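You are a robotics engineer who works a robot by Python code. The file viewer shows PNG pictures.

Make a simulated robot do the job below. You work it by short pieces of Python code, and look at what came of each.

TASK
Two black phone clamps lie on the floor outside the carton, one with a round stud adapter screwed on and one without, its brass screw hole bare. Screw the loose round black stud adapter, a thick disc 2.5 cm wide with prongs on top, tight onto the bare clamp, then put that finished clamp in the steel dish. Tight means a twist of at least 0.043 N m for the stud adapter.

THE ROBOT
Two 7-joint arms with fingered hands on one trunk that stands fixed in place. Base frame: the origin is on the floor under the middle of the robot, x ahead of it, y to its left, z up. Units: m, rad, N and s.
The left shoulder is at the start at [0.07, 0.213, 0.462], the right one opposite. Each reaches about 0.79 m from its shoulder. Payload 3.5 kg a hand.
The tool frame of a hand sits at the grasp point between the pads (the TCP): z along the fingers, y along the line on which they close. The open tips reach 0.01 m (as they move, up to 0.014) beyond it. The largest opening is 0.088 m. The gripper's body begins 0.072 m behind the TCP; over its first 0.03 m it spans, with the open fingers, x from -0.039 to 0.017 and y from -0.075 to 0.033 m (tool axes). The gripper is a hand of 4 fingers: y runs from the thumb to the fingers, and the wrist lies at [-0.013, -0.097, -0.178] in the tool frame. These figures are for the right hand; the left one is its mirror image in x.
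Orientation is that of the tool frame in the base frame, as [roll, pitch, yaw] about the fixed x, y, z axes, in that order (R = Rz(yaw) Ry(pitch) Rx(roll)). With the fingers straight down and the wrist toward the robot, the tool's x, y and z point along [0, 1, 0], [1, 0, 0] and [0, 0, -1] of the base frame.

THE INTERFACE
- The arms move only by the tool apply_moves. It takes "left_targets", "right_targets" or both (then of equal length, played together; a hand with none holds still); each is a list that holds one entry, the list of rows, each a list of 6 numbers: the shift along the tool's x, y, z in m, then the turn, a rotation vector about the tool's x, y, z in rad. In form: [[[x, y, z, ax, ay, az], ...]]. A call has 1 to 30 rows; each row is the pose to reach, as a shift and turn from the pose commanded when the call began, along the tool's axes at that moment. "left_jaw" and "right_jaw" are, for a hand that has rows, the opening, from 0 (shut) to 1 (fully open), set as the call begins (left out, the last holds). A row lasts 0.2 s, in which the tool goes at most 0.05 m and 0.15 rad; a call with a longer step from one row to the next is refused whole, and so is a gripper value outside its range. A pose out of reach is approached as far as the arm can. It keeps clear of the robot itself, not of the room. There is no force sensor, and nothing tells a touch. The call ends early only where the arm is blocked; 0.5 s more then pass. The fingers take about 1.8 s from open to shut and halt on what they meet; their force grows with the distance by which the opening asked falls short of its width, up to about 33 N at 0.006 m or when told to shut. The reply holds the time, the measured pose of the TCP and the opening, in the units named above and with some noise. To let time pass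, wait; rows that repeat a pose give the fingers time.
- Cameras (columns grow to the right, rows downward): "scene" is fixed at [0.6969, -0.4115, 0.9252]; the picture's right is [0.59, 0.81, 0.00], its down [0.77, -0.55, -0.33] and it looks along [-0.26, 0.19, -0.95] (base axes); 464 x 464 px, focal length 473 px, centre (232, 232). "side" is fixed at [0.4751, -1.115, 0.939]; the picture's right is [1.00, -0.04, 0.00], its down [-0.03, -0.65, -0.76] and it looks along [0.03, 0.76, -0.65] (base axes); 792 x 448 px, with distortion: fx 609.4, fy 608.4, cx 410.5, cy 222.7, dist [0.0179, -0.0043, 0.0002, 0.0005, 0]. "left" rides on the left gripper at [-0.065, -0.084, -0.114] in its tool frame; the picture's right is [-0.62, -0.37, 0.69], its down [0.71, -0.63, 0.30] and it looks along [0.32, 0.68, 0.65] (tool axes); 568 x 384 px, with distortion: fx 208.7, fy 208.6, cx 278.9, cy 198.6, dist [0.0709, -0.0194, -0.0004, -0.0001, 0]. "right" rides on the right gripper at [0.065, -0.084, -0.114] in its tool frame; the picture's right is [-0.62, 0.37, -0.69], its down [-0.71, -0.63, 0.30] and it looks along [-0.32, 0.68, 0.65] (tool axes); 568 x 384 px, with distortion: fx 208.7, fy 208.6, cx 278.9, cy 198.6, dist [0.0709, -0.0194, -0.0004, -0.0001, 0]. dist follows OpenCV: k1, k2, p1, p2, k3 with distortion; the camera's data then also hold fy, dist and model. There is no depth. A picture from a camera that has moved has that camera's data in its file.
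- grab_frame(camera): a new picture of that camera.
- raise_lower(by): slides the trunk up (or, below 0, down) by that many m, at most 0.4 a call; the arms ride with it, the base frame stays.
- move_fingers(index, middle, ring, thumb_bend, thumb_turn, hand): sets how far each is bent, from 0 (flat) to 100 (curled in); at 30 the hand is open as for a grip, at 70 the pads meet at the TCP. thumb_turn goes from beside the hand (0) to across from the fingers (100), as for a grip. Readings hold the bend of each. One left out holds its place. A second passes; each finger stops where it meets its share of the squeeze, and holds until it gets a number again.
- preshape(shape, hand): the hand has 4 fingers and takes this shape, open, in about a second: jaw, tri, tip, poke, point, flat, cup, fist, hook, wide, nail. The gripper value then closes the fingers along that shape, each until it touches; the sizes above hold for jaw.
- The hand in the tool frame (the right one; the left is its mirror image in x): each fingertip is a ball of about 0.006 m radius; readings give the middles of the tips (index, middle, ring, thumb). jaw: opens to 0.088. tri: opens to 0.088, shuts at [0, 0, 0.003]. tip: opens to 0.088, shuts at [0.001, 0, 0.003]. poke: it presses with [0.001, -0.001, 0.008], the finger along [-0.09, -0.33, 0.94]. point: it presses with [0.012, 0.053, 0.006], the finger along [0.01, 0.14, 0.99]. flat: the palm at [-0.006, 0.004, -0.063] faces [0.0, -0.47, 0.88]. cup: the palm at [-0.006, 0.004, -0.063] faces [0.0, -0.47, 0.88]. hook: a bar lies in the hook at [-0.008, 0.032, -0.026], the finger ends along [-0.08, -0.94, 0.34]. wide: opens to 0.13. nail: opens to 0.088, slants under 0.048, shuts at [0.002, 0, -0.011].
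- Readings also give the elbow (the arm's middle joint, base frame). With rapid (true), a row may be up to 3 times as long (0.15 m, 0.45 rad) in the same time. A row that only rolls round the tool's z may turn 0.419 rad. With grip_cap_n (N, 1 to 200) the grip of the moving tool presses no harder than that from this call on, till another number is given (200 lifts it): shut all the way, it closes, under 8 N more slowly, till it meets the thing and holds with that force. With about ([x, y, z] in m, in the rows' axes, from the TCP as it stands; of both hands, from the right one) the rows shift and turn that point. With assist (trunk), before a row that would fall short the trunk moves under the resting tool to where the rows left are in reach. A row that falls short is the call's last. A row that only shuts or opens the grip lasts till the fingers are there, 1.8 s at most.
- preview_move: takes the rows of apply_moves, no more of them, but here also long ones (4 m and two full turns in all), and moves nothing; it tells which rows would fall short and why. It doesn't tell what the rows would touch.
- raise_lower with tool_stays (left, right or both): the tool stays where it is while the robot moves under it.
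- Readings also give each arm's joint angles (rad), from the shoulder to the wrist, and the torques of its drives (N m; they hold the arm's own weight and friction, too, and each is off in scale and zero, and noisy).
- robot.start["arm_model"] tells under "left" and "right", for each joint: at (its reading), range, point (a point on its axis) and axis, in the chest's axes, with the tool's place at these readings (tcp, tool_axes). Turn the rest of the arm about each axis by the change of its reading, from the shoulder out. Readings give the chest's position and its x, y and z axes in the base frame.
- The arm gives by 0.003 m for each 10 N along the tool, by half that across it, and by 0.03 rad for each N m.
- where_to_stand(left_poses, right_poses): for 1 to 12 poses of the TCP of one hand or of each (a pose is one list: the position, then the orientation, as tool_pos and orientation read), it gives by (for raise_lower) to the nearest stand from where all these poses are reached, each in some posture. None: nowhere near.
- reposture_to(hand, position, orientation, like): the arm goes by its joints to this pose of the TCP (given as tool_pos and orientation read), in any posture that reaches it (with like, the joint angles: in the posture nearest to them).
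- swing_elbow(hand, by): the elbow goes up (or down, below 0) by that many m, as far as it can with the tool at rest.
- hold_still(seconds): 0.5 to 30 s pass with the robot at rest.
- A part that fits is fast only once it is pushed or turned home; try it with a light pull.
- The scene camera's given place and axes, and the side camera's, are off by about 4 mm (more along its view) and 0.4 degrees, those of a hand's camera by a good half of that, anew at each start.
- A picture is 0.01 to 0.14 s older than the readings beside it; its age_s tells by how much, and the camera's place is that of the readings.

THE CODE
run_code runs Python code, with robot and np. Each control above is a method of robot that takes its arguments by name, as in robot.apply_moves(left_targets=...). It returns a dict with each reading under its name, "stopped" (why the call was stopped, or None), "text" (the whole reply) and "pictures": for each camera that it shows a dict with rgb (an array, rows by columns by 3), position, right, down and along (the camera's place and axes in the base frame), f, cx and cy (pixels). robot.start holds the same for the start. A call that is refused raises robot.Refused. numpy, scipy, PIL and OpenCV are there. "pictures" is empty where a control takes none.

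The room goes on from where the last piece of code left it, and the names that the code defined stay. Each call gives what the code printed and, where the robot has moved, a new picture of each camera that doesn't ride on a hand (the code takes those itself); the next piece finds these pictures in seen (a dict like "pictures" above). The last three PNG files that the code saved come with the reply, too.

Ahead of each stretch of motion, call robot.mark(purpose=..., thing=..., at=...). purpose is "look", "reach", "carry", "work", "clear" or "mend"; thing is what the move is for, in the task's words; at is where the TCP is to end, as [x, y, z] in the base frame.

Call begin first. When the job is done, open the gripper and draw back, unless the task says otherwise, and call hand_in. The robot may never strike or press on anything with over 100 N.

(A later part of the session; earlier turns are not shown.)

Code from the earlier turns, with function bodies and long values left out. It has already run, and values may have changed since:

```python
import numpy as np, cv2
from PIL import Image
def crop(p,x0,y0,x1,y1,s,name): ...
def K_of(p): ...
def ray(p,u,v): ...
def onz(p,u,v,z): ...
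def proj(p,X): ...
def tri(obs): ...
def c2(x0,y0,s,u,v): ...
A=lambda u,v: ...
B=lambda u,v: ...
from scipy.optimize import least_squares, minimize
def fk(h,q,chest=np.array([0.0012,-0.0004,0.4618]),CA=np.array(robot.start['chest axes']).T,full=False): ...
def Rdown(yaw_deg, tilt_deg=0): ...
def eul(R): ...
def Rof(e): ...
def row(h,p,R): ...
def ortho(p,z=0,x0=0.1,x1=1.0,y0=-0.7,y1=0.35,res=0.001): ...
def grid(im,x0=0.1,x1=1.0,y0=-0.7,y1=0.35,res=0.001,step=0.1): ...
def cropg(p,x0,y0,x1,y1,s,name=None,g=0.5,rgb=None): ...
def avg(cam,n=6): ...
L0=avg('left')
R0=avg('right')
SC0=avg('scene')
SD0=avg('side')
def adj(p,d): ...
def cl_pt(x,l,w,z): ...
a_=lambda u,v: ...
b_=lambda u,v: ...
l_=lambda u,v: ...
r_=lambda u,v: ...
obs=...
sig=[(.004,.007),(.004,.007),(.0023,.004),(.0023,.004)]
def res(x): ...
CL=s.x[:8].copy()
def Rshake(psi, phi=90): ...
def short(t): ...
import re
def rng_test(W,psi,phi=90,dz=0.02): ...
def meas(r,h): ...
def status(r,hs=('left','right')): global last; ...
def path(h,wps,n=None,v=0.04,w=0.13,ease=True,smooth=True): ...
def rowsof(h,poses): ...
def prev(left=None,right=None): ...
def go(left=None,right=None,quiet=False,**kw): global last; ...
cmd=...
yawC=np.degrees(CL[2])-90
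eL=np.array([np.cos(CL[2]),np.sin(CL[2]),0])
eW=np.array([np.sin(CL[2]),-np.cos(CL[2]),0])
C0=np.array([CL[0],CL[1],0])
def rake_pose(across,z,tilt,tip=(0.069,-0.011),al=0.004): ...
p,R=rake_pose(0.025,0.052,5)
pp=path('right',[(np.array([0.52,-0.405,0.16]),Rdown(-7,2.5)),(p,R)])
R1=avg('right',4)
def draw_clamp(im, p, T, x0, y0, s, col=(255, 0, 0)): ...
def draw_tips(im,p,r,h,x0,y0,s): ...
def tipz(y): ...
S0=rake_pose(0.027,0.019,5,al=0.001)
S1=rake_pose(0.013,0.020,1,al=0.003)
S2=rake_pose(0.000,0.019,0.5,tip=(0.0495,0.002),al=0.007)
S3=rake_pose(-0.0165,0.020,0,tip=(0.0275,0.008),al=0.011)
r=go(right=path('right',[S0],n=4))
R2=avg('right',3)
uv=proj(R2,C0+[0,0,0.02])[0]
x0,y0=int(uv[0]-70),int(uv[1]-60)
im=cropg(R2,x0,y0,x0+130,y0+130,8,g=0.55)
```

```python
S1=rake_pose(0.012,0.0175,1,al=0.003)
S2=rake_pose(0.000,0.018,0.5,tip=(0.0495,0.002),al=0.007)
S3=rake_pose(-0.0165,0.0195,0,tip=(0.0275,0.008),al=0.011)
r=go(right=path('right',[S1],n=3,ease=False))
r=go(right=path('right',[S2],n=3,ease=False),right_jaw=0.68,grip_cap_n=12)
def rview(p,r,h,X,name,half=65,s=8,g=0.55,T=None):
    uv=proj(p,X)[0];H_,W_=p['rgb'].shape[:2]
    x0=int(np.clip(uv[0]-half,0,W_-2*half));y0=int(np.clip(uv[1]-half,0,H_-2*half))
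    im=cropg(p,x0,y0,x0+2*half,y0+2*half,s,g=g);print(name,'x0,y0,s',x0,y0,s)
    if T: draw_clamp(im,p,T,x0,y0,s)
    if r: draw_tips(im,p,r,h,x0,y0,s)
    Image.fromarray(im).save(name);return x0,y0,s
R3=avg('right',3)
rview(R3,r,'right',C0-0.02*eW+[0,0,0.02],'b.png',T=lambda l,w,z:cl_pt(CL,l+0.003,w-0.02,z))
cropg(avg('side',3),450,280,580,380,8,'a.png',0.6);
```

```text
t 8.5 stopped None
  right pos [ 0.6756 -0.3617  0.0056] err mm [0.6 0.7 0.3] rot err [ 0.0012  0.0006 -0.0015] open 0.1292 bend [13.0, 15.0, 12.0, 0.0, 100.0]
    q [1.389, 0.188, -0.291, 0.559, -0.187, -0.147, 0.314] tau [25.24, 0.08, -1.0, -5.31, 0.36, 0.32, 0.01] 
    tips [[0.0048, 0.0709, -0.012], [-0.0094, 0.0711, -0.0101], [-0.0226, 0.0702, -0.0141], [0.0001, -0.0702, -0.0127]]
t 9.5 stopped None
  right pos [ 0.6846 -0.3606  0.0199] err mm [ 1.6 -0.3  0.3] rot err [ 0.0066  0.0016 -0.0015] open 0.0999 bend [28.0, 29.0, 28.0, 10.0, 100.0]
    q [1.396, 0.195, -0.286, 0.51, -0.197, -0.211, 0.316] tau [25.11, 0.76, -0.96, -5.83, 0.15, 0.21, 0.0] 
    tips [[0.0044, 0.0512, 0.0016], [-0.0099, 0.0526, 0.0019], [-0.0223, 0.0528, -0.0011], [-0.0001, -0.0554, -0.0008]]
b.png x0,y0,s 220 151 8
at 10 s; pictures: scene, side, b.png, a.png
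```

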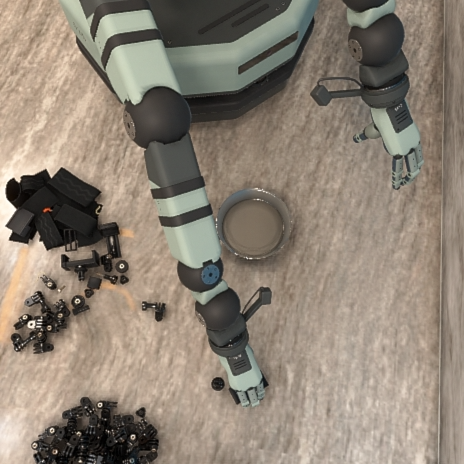

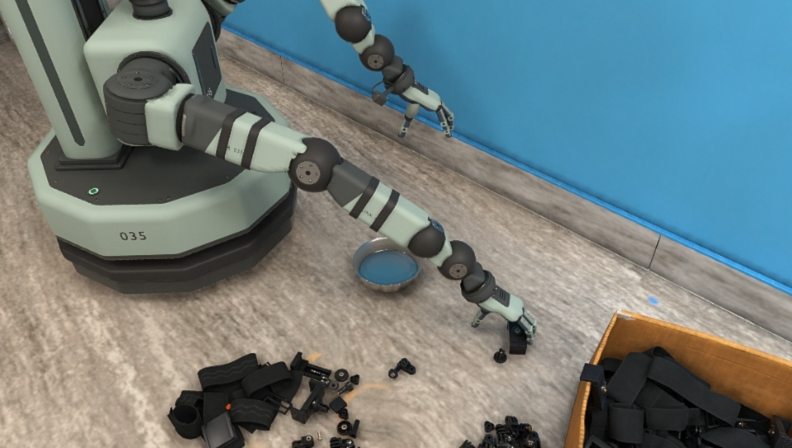

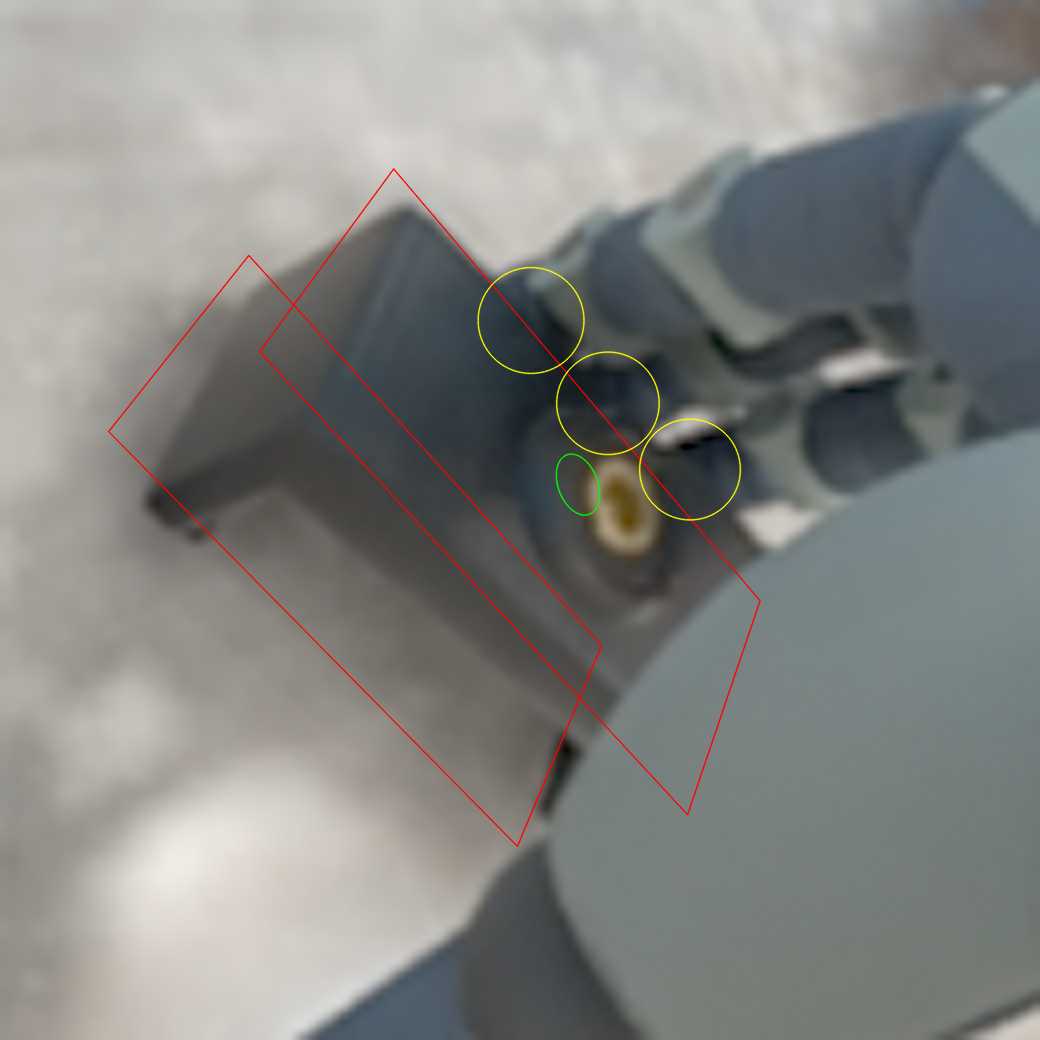

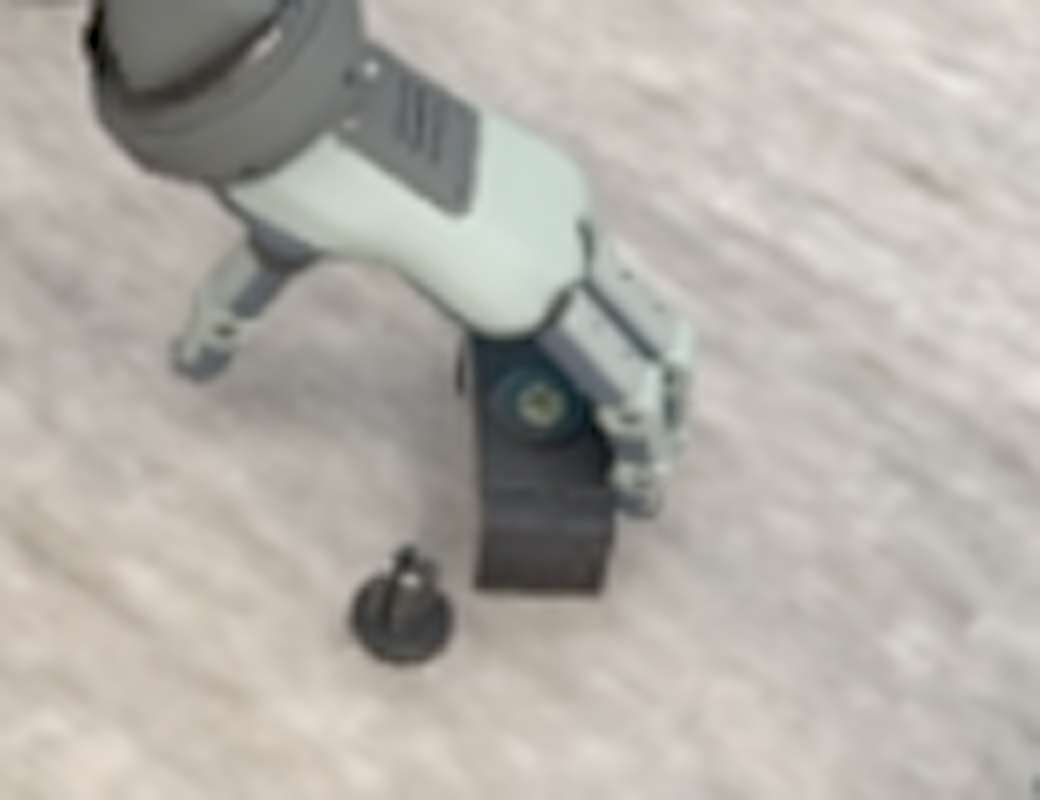

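```python
def adjc(p,d):
    # correction in the camera's own axes
    M=np.stack([p['right'],p['down'],p['along']],1)
    return adj(p,np.r_[M@d[:3],M@d[3:6]])
obs2=[(i,k,uv,0) for i,k,uv in obs]
f1=lambda u,v:c2(217,163,8,u,v);f2=lambda u,v:c2(230,136,8,u,v);f3=lambda u,v:c2(220,151,8,u,v);g3=lambda u,v:c2(450,280,8,u,v)
obs2+=[(4,'hole',f1(552,368),0),(4,(1,1,1),f1(378,88),0),(4,(1,-1,0),f1(121,335),0),(4,(-1,-1,0),f1(500,716),0),(4,(-1,1,1),f1(727,487),0)]
obs2+=[(5,'hole',f2(656,453),0),(5,(1,1,1),f2(458,138),0),(5,(1,-1,0),f2(174,405),0),(5,(-1,-1,0),f2(572,843),0)]
obs2+=[(6,'hole',f3(622,505),1),(6,(1,1,1),f3(408,204),1),(6,(1,-1,0),f3(143,500),1),(1,'hole',g3(540,403),1),(1,(-1,-1,0),g3(476,590),1),(1,(-1,1,0),g3(603,596),1)]
cams=[SC0,SD0,L0,R0,R1,R2,R3];ci=[0,1,2,3,3,3,3]
def res(x):
    r=[]
    cs=[adjc(c,x[8+6*ci[i]:14+6*ci[i]]) for i,c in enumerate(cams)]
    for i,k,uv,st in obs2:
        xx=x if st==0 else x[32:35]
        X=cl_pt(xx,0,0,x[7]) if k=='hole' else cl_pt(xx,x[3] if k[0]>0 else -x[4],k[1]*x[5],x[6]*k[2])
        r+=list((proj(cs[i],X)[0]-uv)/0.5)
    for i in range(4):
        r+=list(x[8+6*i:11+6*i]/sig[i][0]*1.7)+list(x[11+6*i:14+6*i]/sig[i][1]*1.7)
    return np.array(r)
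s=least_squares(res,np.r_[CL,np.zeros(24),CL[:3]]);print(s.x[:8],np.degrees(s.x[2]));print(s.x[8:32].reshape(4,6));print(s.fun[:2*len(obs2)].reshape(-1,2).T.round(1))
print('now',s.x[32:35],np.degrees(s.x[34]))
DC={k:s.x[8+6*i:14+6*i].copy() for i,k in enumerate(['scene','side','left','right'])}
CL=s.x[:8].copy();CN=s.x[32:35].copy()
cs=[adjc(c,DC[k]) for c,k in zip(cams[:4],['scene','side','left','right'])]
AD=tri([(cs[0],)+a_(231,289),(cs[1],)+b_(213,663),(cs[3],)+r_(368,665)]);print('disc',AD)
d=np.r_[CN[:2],0]-C0;print('rel',d@eL,d@eW, 'adapter',(AD[0]-C0)@eL,(AD[0]-C0)@eW)
c=adjc(R2,DC['right'])
for z in [0.014,0.016,0.018,0.020,0.026]: print(z,(proj(c,cl_pt(CL,0,-CL[5],z))[0]-[230,136]+.5)*8)
```

```text
[ 0.7291 -0.3791  1.3285  0.034   0.0323  0.0151  0.0258  0.03  ] 76.11601722251787
[[ 0.0024  0.0011 -0.0001 -0.003   0.0063 -0.0022]
 [-0.0002 -0.     -0.0007  0.0007 -0.0005 -0.0003]
 [ 0.0004  0.0003 -0.0006  0.0004  0.001   0.0009]
 [-0.0006  0.0006  0.0005 -0.0001  0.0016  0.0002]]
[[-0.5  0.1  0.   0.4  0.4  0.3 -0.3  0.2  0.6  0.4 -0.4  0.7 -0.3 -0.9
   0.6  0.7  1.   0.2 -0.5  0.1  0.5  0.9  0.6 -0.2 -2.2 -0.4 -0.3  0.
   0.8 -0.4 -0.2  0.1  0.1 -0.7 -0.3]
 [ 0.4  0.2 -0.1  0.7 -0.9 -1.  -1.2 -0.8  0.5  0.1  0.2  0.3 -0.9 -0.3
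   1.  -0.8 -0.6  0.3 -0.6  1.1  1.6  1.8  0.8  0.5 -0.2 -1.4 -0.9 -0.5
  -0.2 -0.5 -0.6  0.4  0.9  0.7  0.5]]
now [ 0.7106 -0.3764  1.4755] 84.54183680312453
disc (array([ 0.6737, -0.4165,  0.0039]), [0.0004, 0.0003, 0.0006])
rel -0.002061880448234357 -0.018924857076991635 adapter -0.049856483529487565 -0.04512801824122904
0.014 [494.1889 597.836 ]
0.016 [509.562  591.2217]
0.018 [525.1623 584.5115]
0.02 [540.9956 577.7029]
0.026 [589.9546 556.6616]
at 10 s; pictures: none, as the robot has not moved
```

```python
C1=np.r_[CN[:2],0]
for yaw in [-8,-11,-14]:
  for tilt in [3,4,5]:
    out=[]
    for drag in [0,0.003,0.006]:
        R=Rdown(yaw,tilt);ew=Rdown(yaw)[:,1];el=Rdown(yaw)[:,0]
        p=C1-drag*ew+0.007*el+[0,0,0.0205]-R@[0,0,0.0075]
        t=prev(right=[(p,R)]);m=re.search(r'short by ([\d.]+)',t)
        Wp=p+R@[-0.013,-0.097,-0.178]
        out.append((m.group(1) if m else 'ok',round(float(np.linalg.norm(Wp-[0.07,-0.2127,0.4385])),4)))
    print(yaw,tilt,out)
Wp=S0[0]+S0[1]@[-0.013,-0.097,-0.178];print(np.linalg.norm(Wp-[0.07,-0.2127,0.4385]))
```

```text
-8 3 [('0.018', 0.6049), ('0.015', 0.6022), ('0.009', 0.5994)]
-8 4 [('0.017', 0.6028), ('0.011', 0.6001), ('0.006', 0.5974)]
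-8 5 [('0.012', 0.6008), ('0.008', 0.598), ('ok', 0.5953)]
-11 3 [('0.018', 0.604), ('0.014', 0.6013), ('0.008', 0.5985)]
-11 4 [('0.016', 0.6019), ('0.011', 0.5992), ('0.007', 0.5964)]
-11 5 [('0.014', 0.5999), ('0.007', 0.5971), ('ok', 0.5944)]
-14 3 [('0.017', 0.6035), ('0.013', 0.6007), ('0.008', 0.598)]
-14 4 [('0.016', 0.6014), ('0.01', 0.5986), ('0.007', 0.5959)]
-14 5 [('0.011', 0.5993), ('0.007', 0.5966), ('ok', 0.5938)]
0.5913784389493161
at 10 s; pictures: scene, side
```

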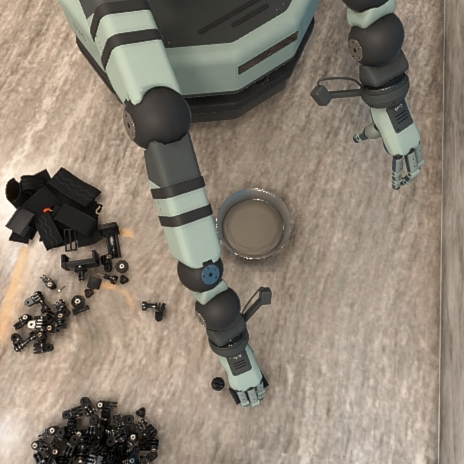

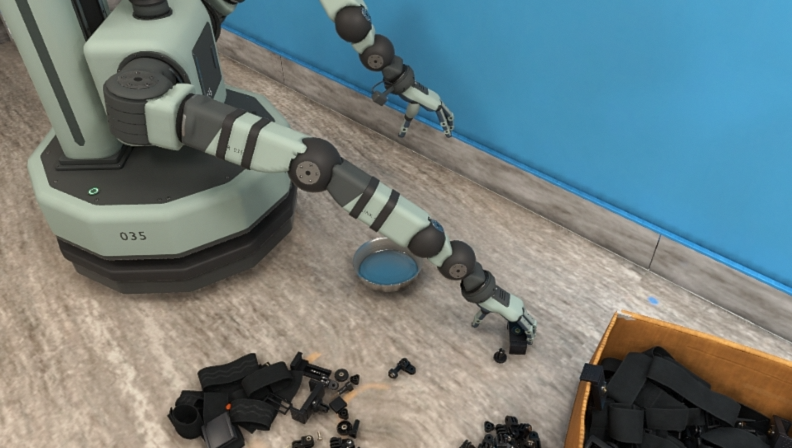

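```python
yaw,tilt,drag=-11,6.5,0.005
R=Rdown(yaw,tilt);ew=Rdown(yaw)[:,1];el=Rdown(yaw)[:,0]
p=C1-drag*ew+0.005*el+[0,0,0.0198]-R@[0,0,0.0075]
print(p,np.linalg.norm(p+R@[-0.013,-0.097,-0.178]-[0.07,-0.2127,0.4385]))
pp=path('right',[(p,R)],n=3,ease=False)
print(short(prev(right=pp)))
robot.mark(purpose='reach',thing='bare phone clamp',at=[float(x) for x in p])
r=go(right=pp+[pp[-1]]*6,right_jaw=0.0,grip_cap_n=14)
R4=avg('right',3)
rview(R4,r,'right',p,'b.png')
cropg(avg('side',3),450,280,580,380,8,'a.png',0.6);
```

```text
[ 0.7058 -0.3704  0.0273] 0.5928274925066541
every row is in reach
t 12.0 stopped None
  right pos [ 0.7073 -0.3694  0.0283] err mm [1.5 1.  1. ] rot err [-0.0006  0.002  -0.0028] open 0.032 bend [58.0, 58.0, 59.0, 53.0, 100.0]
    q [1.234, 0.26, -0.103, 0.187, -0.147, -0.279, 0.154] tau [24.32, 0.9, -0.15, -6.51, 0.1, 0.34, 0.07] 
    tips [[0.0053, 0.0191, 0.004], [-0.0089, 0.019, 0.003], [-0.0233, 0.0186, 0.0003], [-0.0001, -0.0269, 0.0034]]
b.png x0,y0,s 204 173 8
at 12 s; pictures: scene, side, b.png, a.png
```

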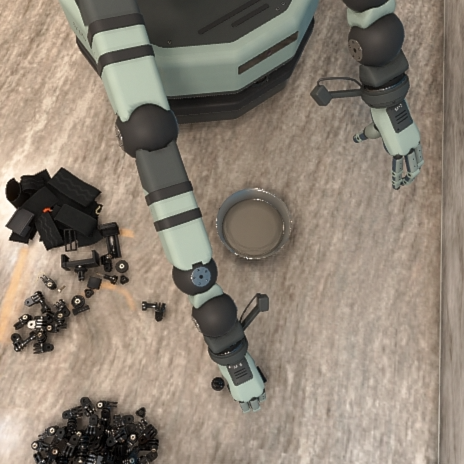

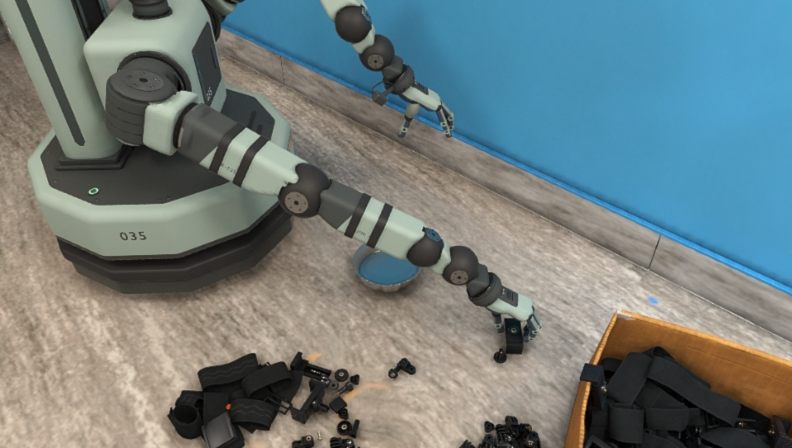

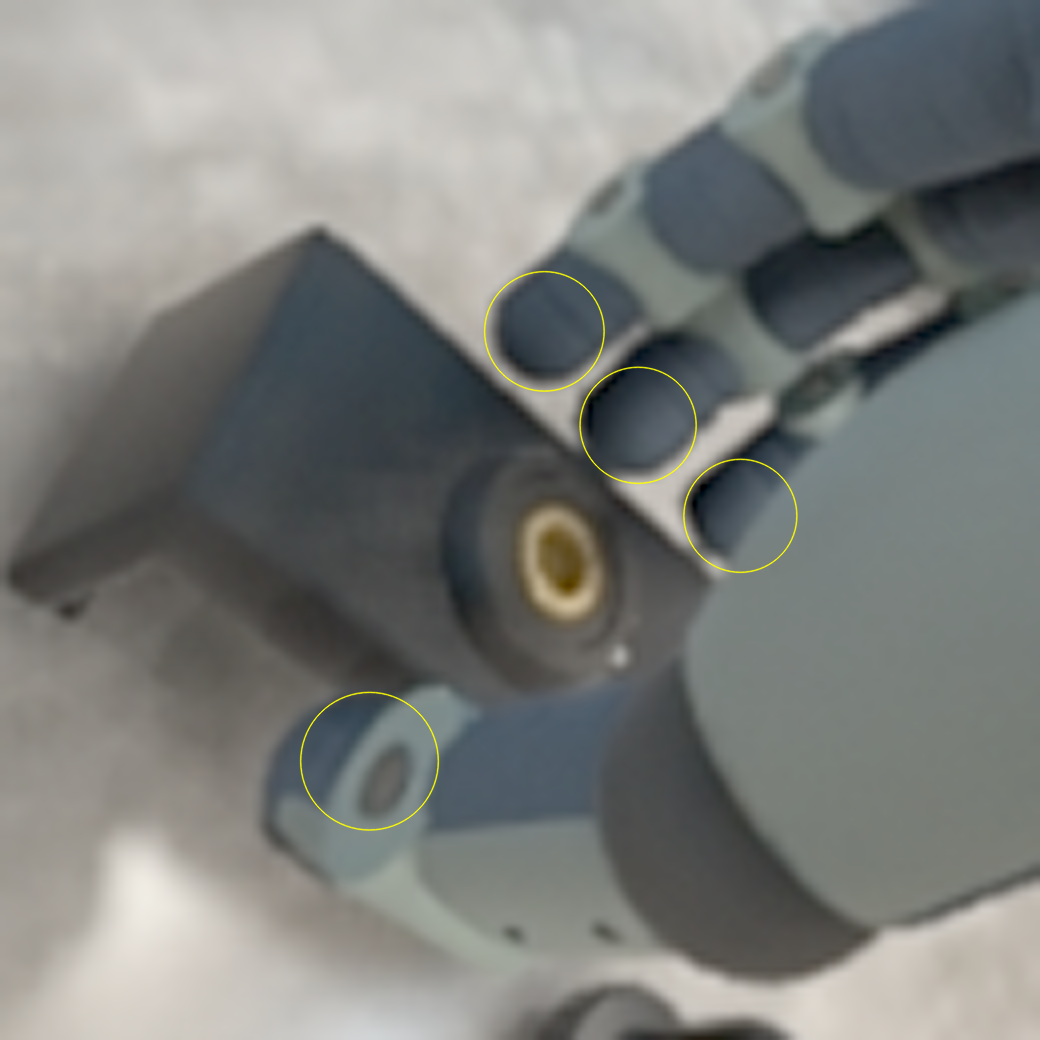

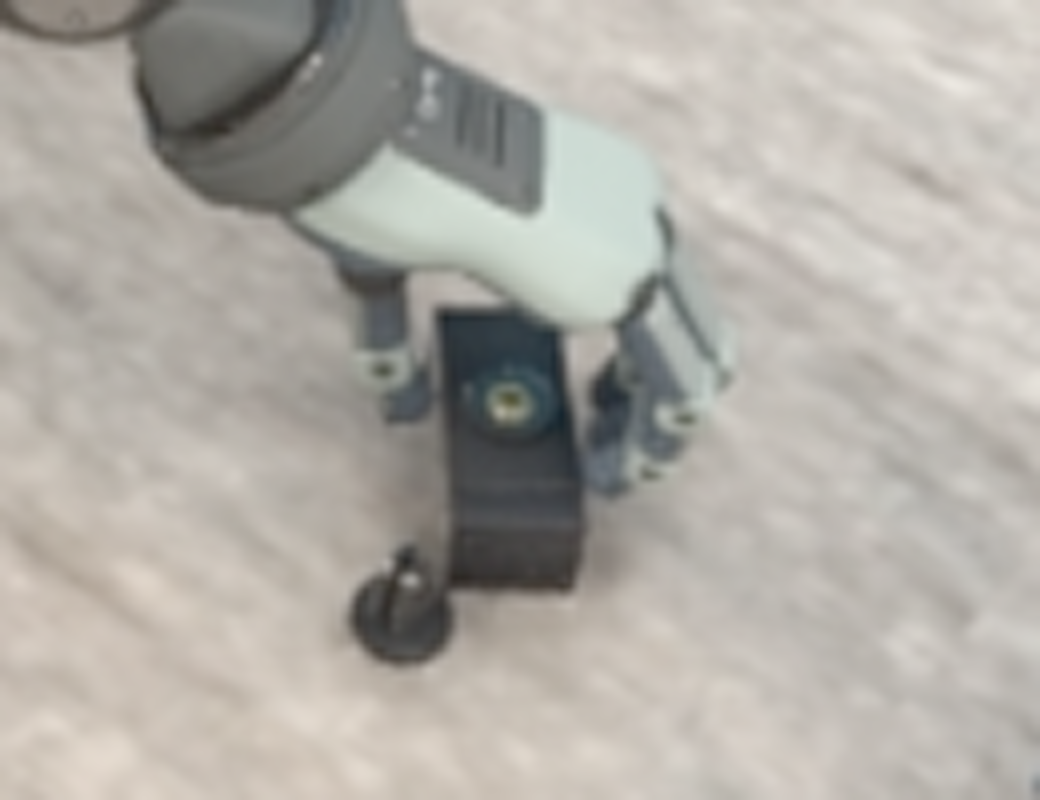

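```python
r=robot.preview_move(right_targets=[[[0,0,0,0,0,0]]]);print(r['text'])
R4=avg('right',3)
rview(R4,None,'right',p,'b.png')
cropg(avg('side',3),450,280,580,380,8,'a.png',0.6);
print(robot.grab_frame(camera='right')['text'])
```

```text
every row is in reach
right fingertips at the last pose, as now bent (base frame): [[0.726, -0.369, 0.026], [0.723, -0.382, 0.027], [0.72, -0.396, 0.03], [0.68, -0.365, 0.022]]
b.png x0,y0,s 204 173 8
taken
at 12 s; pictures: scene, side, b.png, a.png
```

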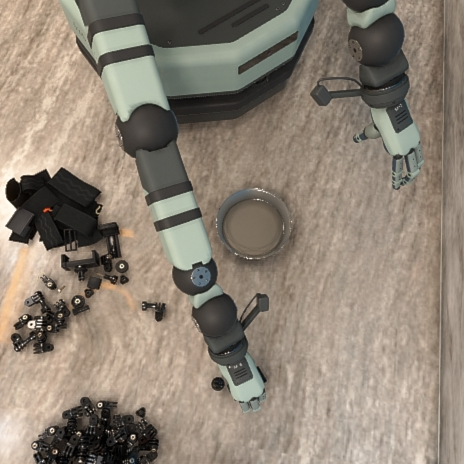

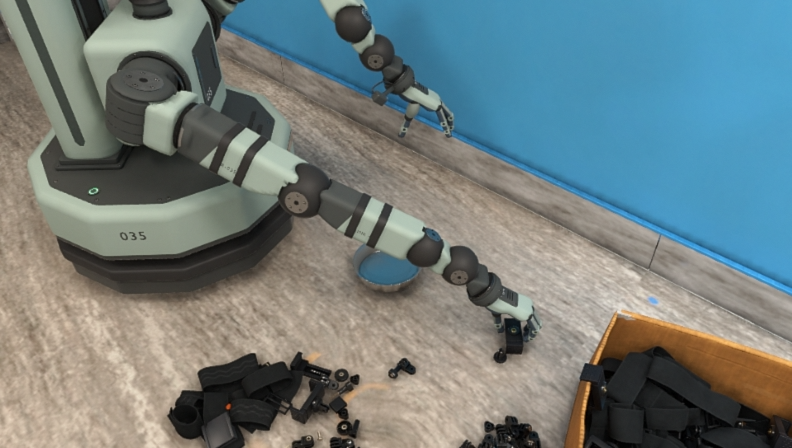

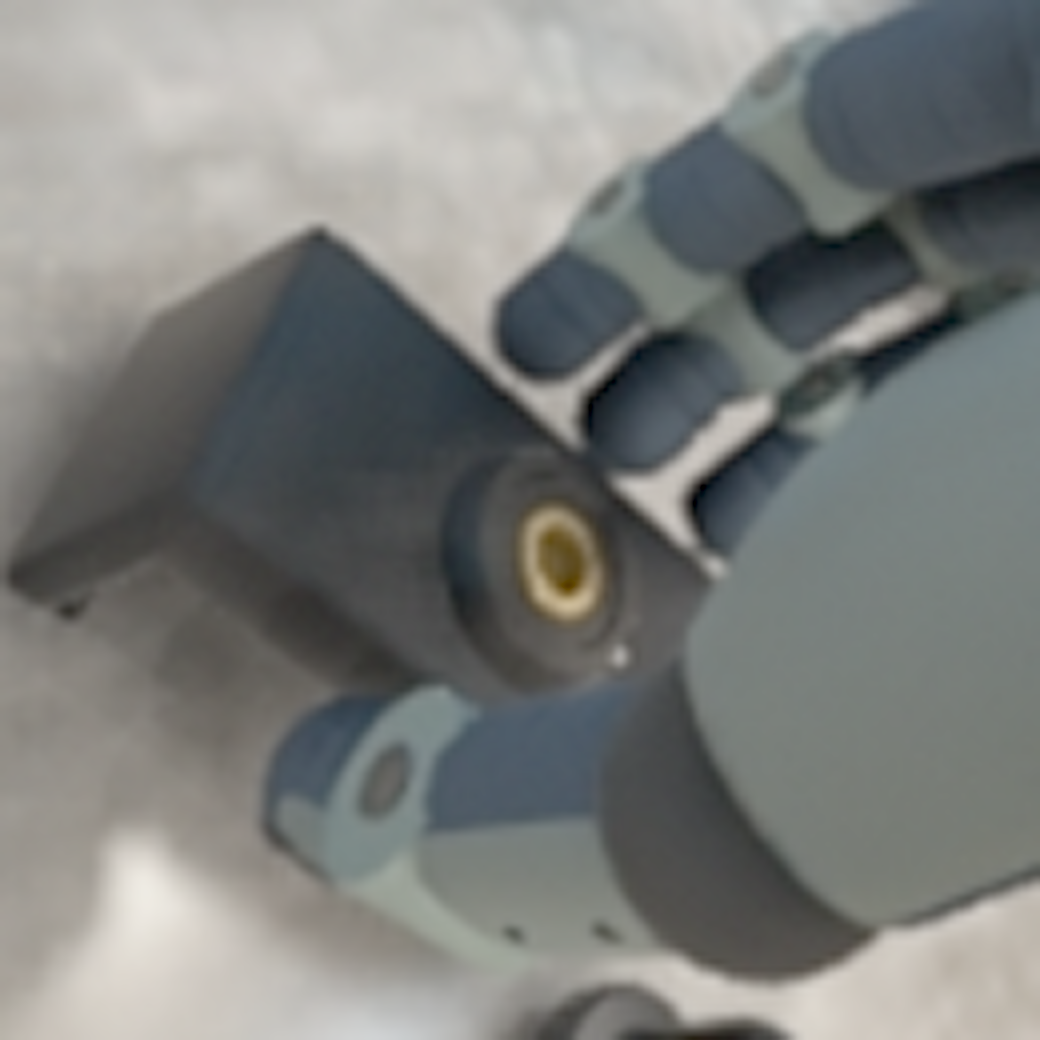

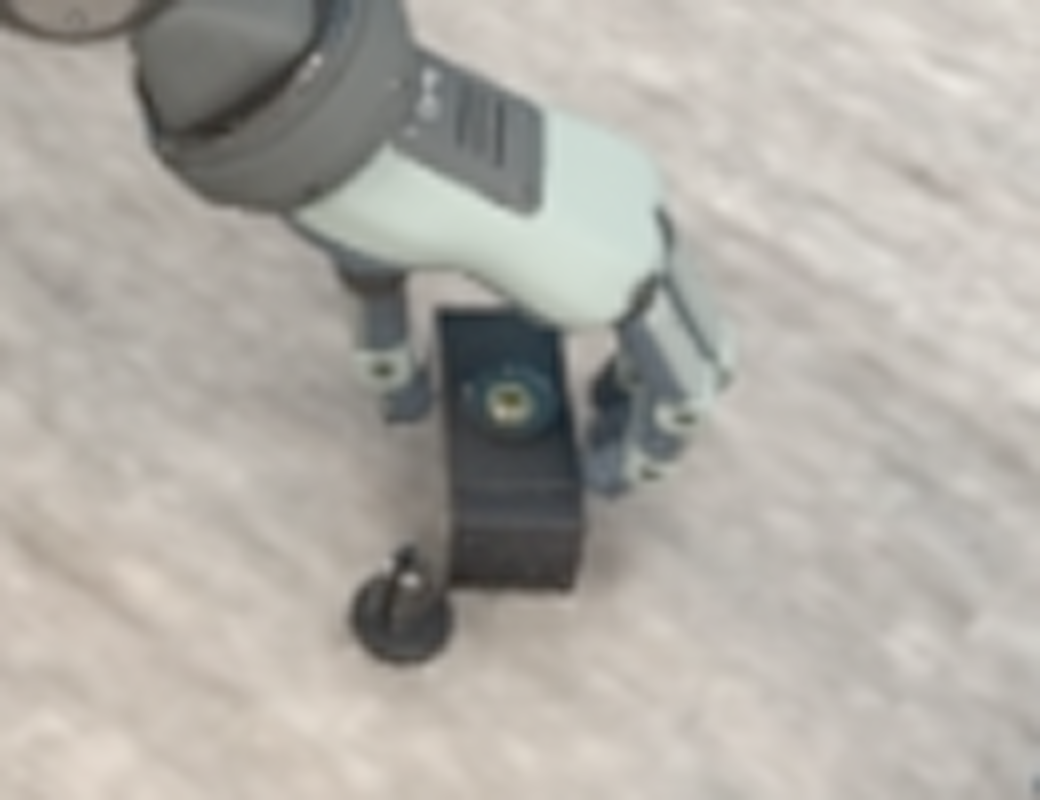

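```python
def cam(p,k): return adjc(p,DC[k])
def kpt(k):
    return (0,0,CL[7]) if k=='hole' else (CL[3] if k[0]>0 else -CL[4],k[1]*CL[5],CL[6]*k[2])
def fit_floor(ob,x0):
    f=lambda x:np.concatenate([proj(c,cl_pt(x,*kpt(k)))[0]-uv for c,k,uv in ob])
    s=least_squares(f,x0);print(s.x,np.degrees(s.x[2]),s.fun.round(1));return s.x
f4=lambda u,v:c2(204,173,8,u,v);cr=cam(R4,'right');csd=cam(SD0,'side')
CN=fit_floor([(cr,'hole',f4(562,562)),(cr,(1,1,1),f4(320,224)),(cr,(1,-1,0),f4(6,580)),(cr,(1,1,0),f4(155,318)),(csd,'hole',g3(510,402)),(csd,(1,-1,1),g3(437,310)),(csd,(-1,-1,0),g3(450,586)),(csd,(-1,1,0),g3(575,590))],CN)
print('corner',cl_pt(CN,-CL[4],-CL[5],0),'adapter',AD[0],np.linalg.norm((cl_pt(CN,-CL[4],-CL[5],0)-AD[0])[:2]))
pm,Rm=meas(last,'right')
el2=np.array([np.cos(CN[2]),np.sin(CN[2]),0]);ew2=np.array([np.sin(CN[2]),-np.cos(CN[2]),0])
for t in last['right_fingertips']:
    X=pm+Rm@t;d=X-np.r_[CN[:2],0];print(d@el2,d@ew2,X[2])
```

```text
[ 0.703  -0.3739  1.5087] 86.44295496753405 [ 0.9 -0.7  0.1 -0.2  0.6  0.  -0.3  0.1 -0.4 -0.3 -1.2 -1.2 -0.7  0.1
 -0.3 -0.1]
corner [ 0.6859 -0.4052  0.    ] adapter [ 0.6737 -0.4165  0.0039] 0.016621610562243164
0.007397111490689844 0.024015387873355755 0.026446579634384692
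-0.0066491521786035635 0.02192761868200459 0.027443423020446018
-0.02082751404270971 0.019330442055242654 0.03009648321951081
0.00809804098408209 -0.02207788451441646 0.021925635216243078
at 12 s; pictures: none, as the robot has not moved
```

```python
yaw,tilt=-9.5,6.0
R=Rdown(yaw,tilt);ew=Rdown(yaw)[:,1];el=Rdown(yaw)[:,0]
p=np.r_[CN[:2],0]+0.004*el+[0,0,0.0197]-R@[0,0,0.0035]-0.0005*ew
print(p,np.linalg.norm(p+R@[-0.013,-0.097,-0.178]-[0.07,-0.2127,0.4385]))
pp=path('right',[(p,R)],n=2,ease=False)
print(short(prev(right=pp)))
robot.mark(purpose='reach',thing='bare phone clamp',at=[float(x) for x in p])
r=go(right=pp,right_jaw=0.30)
r=go(right=[pp[-1]],right_jaw=0.0,grip_cap_n=14)
R5=avg('right',3)
rview(R5,r,'right',p,'b.png')
cropg(avg('side',3),450,280,580,380,8,'a.png',0.6);
```

```text
[ 0.7028 -0.3698  0.0232] 0.5932139574072721
every row is in reach
t 12.9 stopped None
  right pos [ 0.7031 -0.3704  0.024 ] err mm [ 0.3 -0.6  0.8] rot err [ 0.004  -0.0005  0.    ] open 0.0391 bend [53.0, 52.0, 52.0, 53.0, 100.0]
    q [1.23, 0.283, 0.185, 0.201, -0.054, -0.298, -0.155] tau [24.91, 0.94, -0.12, -6.75, -0.31, 0.29, 0.11] 
    tips [[0.0046, 0.025, 0.0032], [-0.0087, 0.0255, 0.0034], [-0.023, 0.0256, -0.0007], [0.0002, -0.0259, 0.003]]
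t 14.2 stopped None
  right pos [ 0.7029 -0.3704  0.0238] err mm [ 0.1 -0.6  0.6] rot err [0.0043 0.0014 0.    ] open 0.0275 bend [58.0, 58.0, 59.0, 57.0, 100.0]
    q [1.246, 0.288, 0.215, 0.23, -0.038, -0.288, -0.19] tau [24.38, 1.34, 0.22, -5.94, -0.13, 0.31, 0.0] 
    tips [[0.0051, 0.0194, 0.0026], [-0.0091, 0.0184, 0.0036], [-0.0227, 0.0186, 0.0], [0.0006, -0.0192, 0.0027]]
b.png x0,y0,s 202 174 8
at 14 s; pictures: scene, side, b.png, a.png
```

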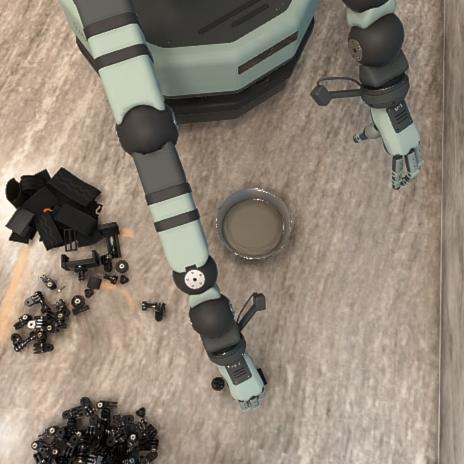

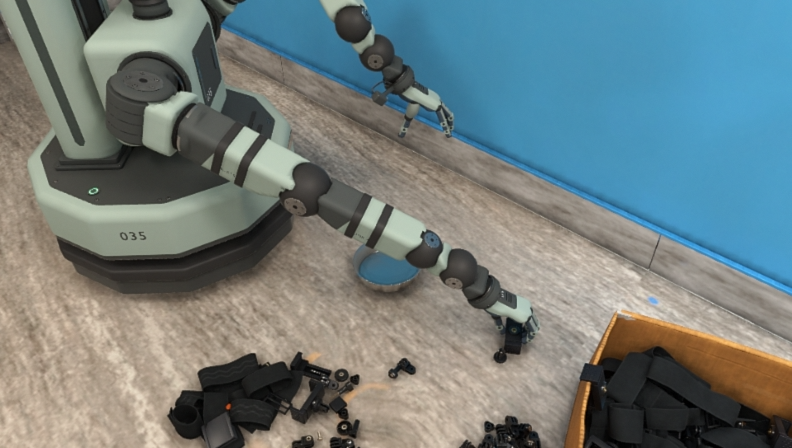

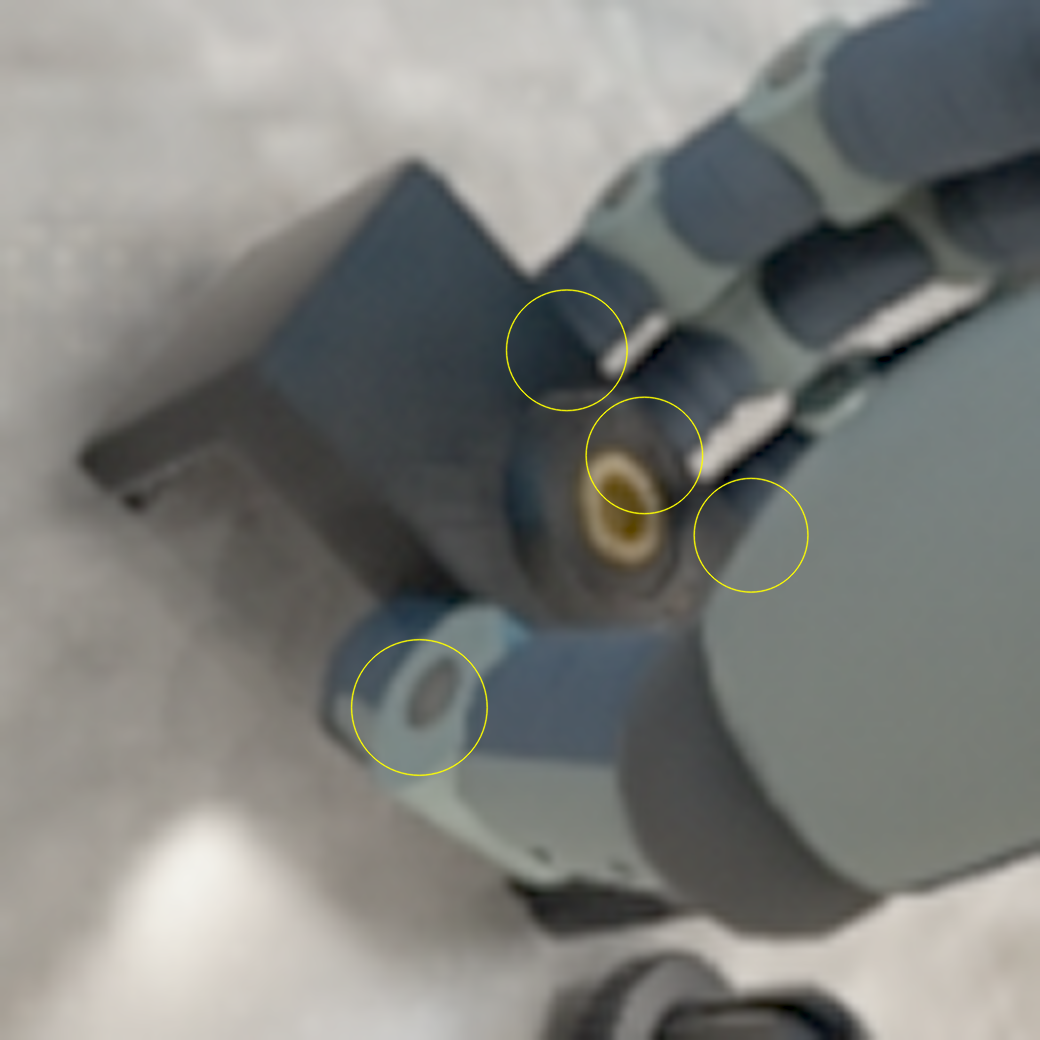

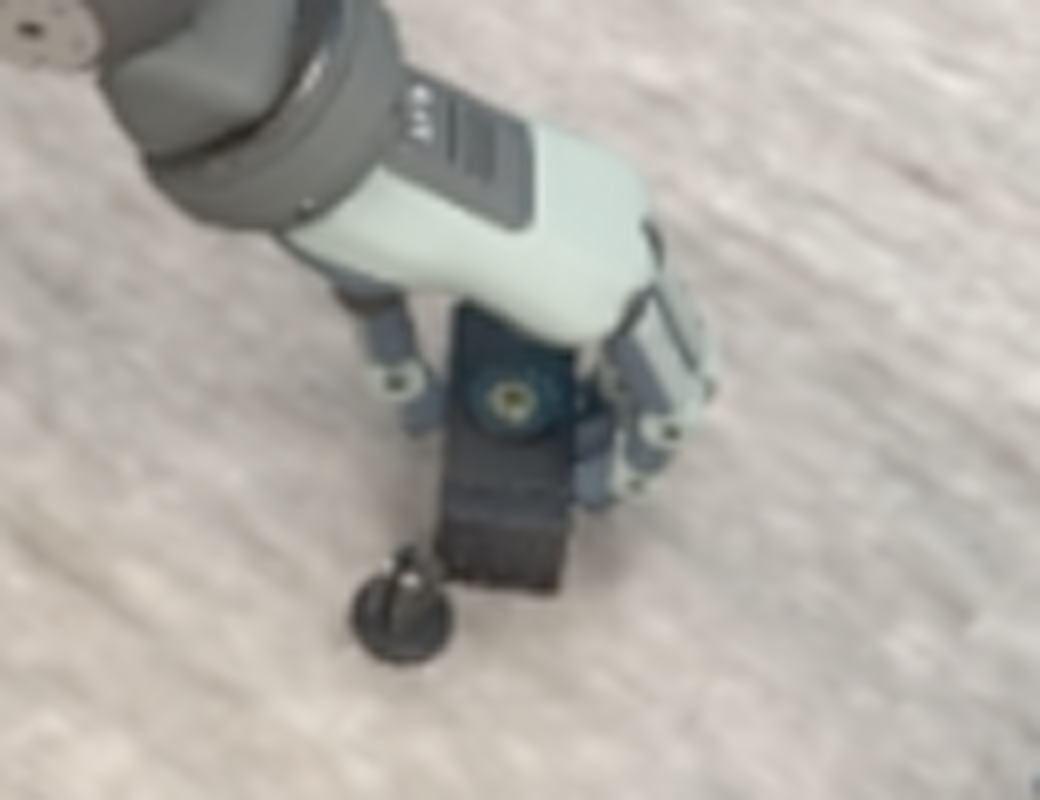

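```python
def rng_test(W,psi,phi=90,dz=0.024):
    W=np.array(W);out=[]
    for sgn in [1,-1]:
        yaws=[15+sgn*15*i for i in range(0,16)]
        rr=[row('right',[0.68,-0.35,0.08],Rdown(-9,5)),row('right',[0.55,-0.25,0.14],Rdown(0))]+[row('right',W+[0,0,dz],Rdown(y)) for y in yaws]
        Rl=Rshake(psi,phi)
        ll=[row('left',W-0.06*Rl[:,2],Rl)]+[row('left',W,Rl)]*(len(rr)-1)
        r=robot.preview_move(right_targets=[rr],left_targets=[ll])
        t=r['text']
        m=re.search(r'right hand would fall short: row (\d+)[^(]*\((.*?);',t)
        if m:
            k=int(m.group(1));out.append((yaws[k-3] if k>=3 else 'wp',m.group(2)[8:40]))
        else: out.append('all')
        m=re.search(r'left hand would fall short: row (\d+)[^(]*\((.*?);',t)
        if m: out.append('L:'+m.group(2))
    return out
for W in [(0.46,-0.15,0.11),(0.47,-0.17,0.11),(0.48,-0.15,0.11),(0.46,-0.18,0.11),(0.48,-0.18,0.11)]:
    for psi in [-70,-80,-90]:
        print(W,psi,rng_test(W,psi))
```

```text
(0.46, -0.15, 0.11) -70 ['all', "L:row 1: the arm would meet the robot's body", 'all', "L:row 1: the arm would meet the robot's body"]
(0.46, -0.15, 0.11) -80 ['all', 'all']
(0.46, -0.15, 0.11) -90 ['all', 'all']
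(0.47, -0.17, 0.11) -70 ['all', "L:row 1: the arm would meet the robot's body", 'all', "L:row 1: the arm would meet the robot's body"]
(0.47, -0.17, 0.11) -80 ['all', 'all']
(0.47, -0.17, 0.11) -90 ['all', 'all']
(0.48, -0.15, 0.11) -70 ['all', "L:row 1: the arm would meet the robot's body", 'all', "L:row 1: the arm would meet the robot's body"]
(0.48, -0.15, 0.11) -80 ['all', 'all']
(0.48, -0.15, 0.11) -90 ['all', 'all']
(0.46, -0.18, 0.11) -70 ['all', "L:row 1: the arm would meet the robot's body", 'all', "L:row 1: the arm would meet the robot's body"]
(0.46, -0.18, 0.11) -80 ['all', 'all']
(0.46, -0.18, 0.11) -90 ['all', 'all']
(0.48, -0.18, 0.11) -70 ['all', "L:row 1: the arm would meet the robot's body", 'all', "L:row 1: the arm would meet the robot's body"]
(0.48, -0.18, 0.11) -80 ['all', 'all']
(0.48, -0.18, 0.11) -90 ['all', 'all']
at 14 s; pictures: scene, side
```

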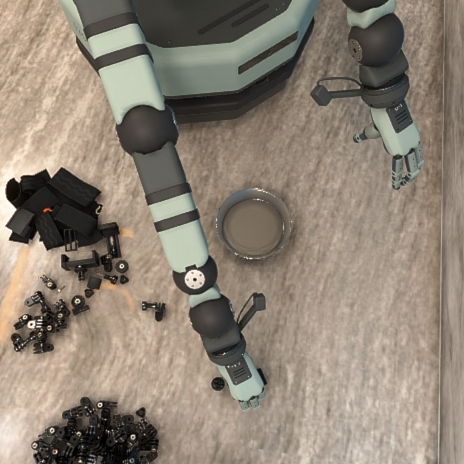

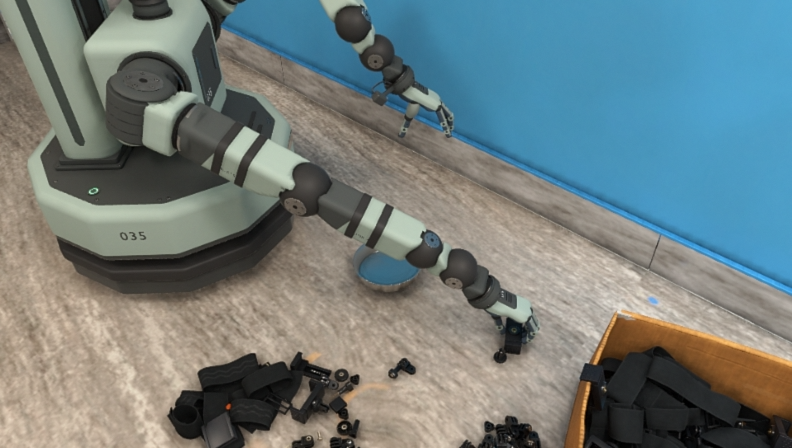

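```python
W=np.array([0.47,-0.17,0.11]);psi=-85;RL=Rshake(psi)
SPH=[([0.065,-0.084,-0.114],0.03),([0.035,-0.085,-0.14],0.015),([-0.013,-0.097,-0.178],0.042),([-0.013,-0.066,-0.136],0.042),([-0.011,-0.03,-0.10],0.033),([-0.011,0.005,-0.07],0.03),([-0.009,0.035,-0.035],0.024),([0,-0.04,-0.06],0.02),([0,-0.04,-0.025],0.01)]
def sph(h,p,R):
    m=np.array([-1,1,1]) if h=='left' else np.ones(3)
    return np.array([p+R@(np.array(c)*m) for c,r in SPH]),np.array([r for c,r in SPH])
def clear(pl,pr):
    a,ra=sph('left',*pl);b,rb=sph('right',*pr)
    D=np.linalg.norm(a[:,None]-b[None],axis=2)-ra[:,None]-rb[None]
    return round(float(D.min()),3),tuple(int(i) for i in np.unravel_index(D.argmin(),D.shape))
p0,R0_=cmd['right']
Rh=Rdown(psi,4)
ph=W+np.array([0,0,0.009])+0.003*Rh[:,0]
lift=path('right',[(p0+[0.0,0.002,0.028],R0_)],n=3,ease=False)
lift=[(p0+[0,0.0003,0.005],R0_),(p0+[-0.001,0.001,0.016],R0_),(p0+[-0.004,0.004,0.032],R0_)]
sv=cmd['right'];cmd['right']=lift[-1]
pr=lift+path('right',[(np.array([0.62,-0.31,0.11]),Rdown(-30,5)),(ph,Rh)],n=17)
cmd['right']=sv
pl=path('left',[(W-0.055*RL[:,2],RL)],n=18)
pl=pl+[pl[-1]]*2
print(prev(left=pl,right=pr))
for a,b in zip(pl,pr):
    c,rr=sph('left',*a)
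    print(clear(a,b),'floor',round((c[:,2]-rr).min(),3),'wall',round(((0.81-c[:,0]-c[:,1])/1.414-rr).min(),3))
print([clear((W,RL),(W+[0,0,0.022],Rdown(y))) for y in range(-180,180,20)])
```

```text
every row is in reach
left fingertips at the last pose, as now bent (base frame): [[0.514, -0.112, 0.117], [0.515, -0.112, 0.103], [0.515, -0.11, 0.089], [0.415, -0.119, 0.112]]
right fingertips at the last pose, as now bent (base frame): [[0.48, -0.188, 0.118], [0.466, -0.189, 0.118], [0.452, -0.19, 0.121], [0.473, -0.149, 0.117]]
(0.27, (6, 0)) floor 0.253 wall 0.135
(0.26, (6, 0)) floor 0.246 wall 0.14
(0.245, (6, 0)) floor 0.236 wall 0.146
(0.233, (6, 0)) floor 0.226 wall 0.152
(0.208, (6, 0)) floor 0.216 wall 0.159
(0.179, (6, 0)) floor 0.205 wall 0.165
(0.153, (6, 0)) floor 0.194 wall 0.172
(0.131, (6, 0)) floor 0.183 wall 0.179
(0.111, (6, 0)) floor 0.172 wall 0.185
(0.093, (6, 0)) floor 0.16 wall 0.191
(0.078, (6, 0)) floor 0.149 wall 0.198
(0.066, (6, 0)) floor 0.137 wall 0.205
(0.059, (6, 0)) floor 0.125 wall 0.211
(0.057, (6, 0)) floor 0.113 wall 0.218
(0.06, (6, 0)) floor 0.098 wall 0.225
(0.067, (6, 0)) floor 0.076 wall 0.234
(0.054, (6, 8)) floor 0.06 wall 0.241
(0.044, (6, 8)) floor 0.055 wall 0.243
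(0.038, (6, 8)) floor 0.055 wall 0.243
(0.037, (6, 8)) floor 0.055 wall 0.243
[(0.025, (8, 6)), (0.027, (6, 8)), (0.023, (6, 8)), (0.023, (6, 8)), (0.026, (5, 8)), (0.026, (5, 8)), (0.028, (7, 8)), (0.028, (7, 8)), (0.022, (0, 0)), (0.023, (0, 0)), (0.027, (6, 6)), (0.022, (6, 6)), (0.019, (6, 6)), (0.02, (6, 6)), (0.022, (5, 6)), (0.023, (5, 6)), (0.023, (7, 6)), (0.024, (8, 6))]
at 14 s; pictures: scene, side
```

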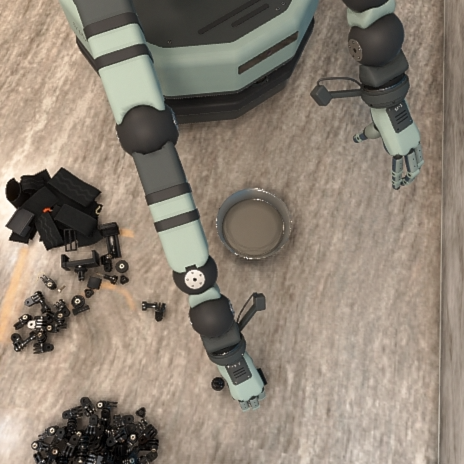

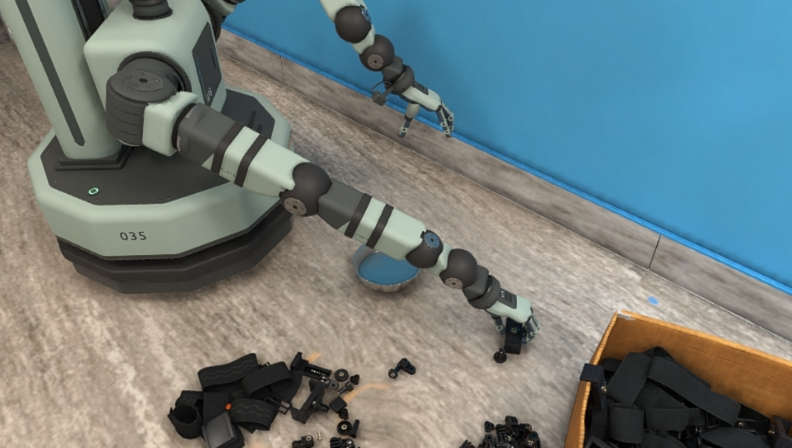

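```python
robot.mark(purpose='carry',thing='bare phone clamp',at=[float(x) for x in ph])
r=robot.preshape(shape='tri',hand='left');status(r,['left'])
r=go(left=pl,right=pr)
R6=avg('right',3);L6=avg('left',3)
rview(R6,r,'right',ph,'b.png')
rview(L6,r,'left',ph,'a.png',half=80,s=6)
Image.fromarray(L6['rgb']).resize((1136,768),Image.BICUBIC).save('c.png')
```

```text
t 15.1 stopped None
  left pos [ 0.5524 -0.0094  0.2444] err mm [-0.7  0.5  0.5] rot err [0.001  0.0006 0.0002] open 0.0863 bend [31.0, 30.0, 92.0, 30.0, 97.0]
    q [2.213, -0.072, 0.843, 1.602, 0.845, 0.026, 0.094] tau [14.21, 3.8, 3.26, -3.87, 0.12, 0.61, 0.03] 
    tips [[-0.0073, 0.0494, 0.0022], [0.0069, 0.0498, 0.0028], [0.0212, -0.0061, -0.0419], [0.0002, -0.0502, 0.0013]]
t 20.2 stopped None
  left pos [ 0.4663 -0.1141  0.1106] err mm [1.1 1.1 0.6] rot err [ 0.005  -0.0029  0.0015] open 0.0863 bend [31.0, 30.0, 95.0, 30.0, 97.0]
    q [1.059, 0.185, 0.745, 1.365, -1.115, 0.372, -0.367] tau [12.23, -0.85, 3.81, 0.9, -1.22, 0.0, -0.06] 
    tips [[-0.0073, 0.0494, 0.0022], [0.0069, 0.0498, 0.0028], [0.0214, -0.0063, -0.0469], [0.0002, -0.0502, 0.0013]]
  right pos [ 0.4738 -0.1686  0.1209] err mm [0.8 1.1 1.9] rot err [ 0.0009  0.0041 -0.0003] open 0.0258 bend [58.0, 58.0, 59.0, 58.0, 100.0]
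    q [1.925, -0.215, 0.545, 1.539, 1.241, -0.36, 1.407] tau [20.07, 0.77, 1.07, -3.08, 1.01, 0.11, -0.01] 
    tips [[0.0051, 0.0194, 0.0026], [-0.0091, 0.0184, 0.0036], [-0.0227, 0.0186, 0.0], [0.0002, -0.0196, 0.0021]]
b.png x0,y0,s 202 173 8
a.png x0,y0,s 255 161 6
at 20 s; pictures: scene, side, b.png, a.png, c.png
```

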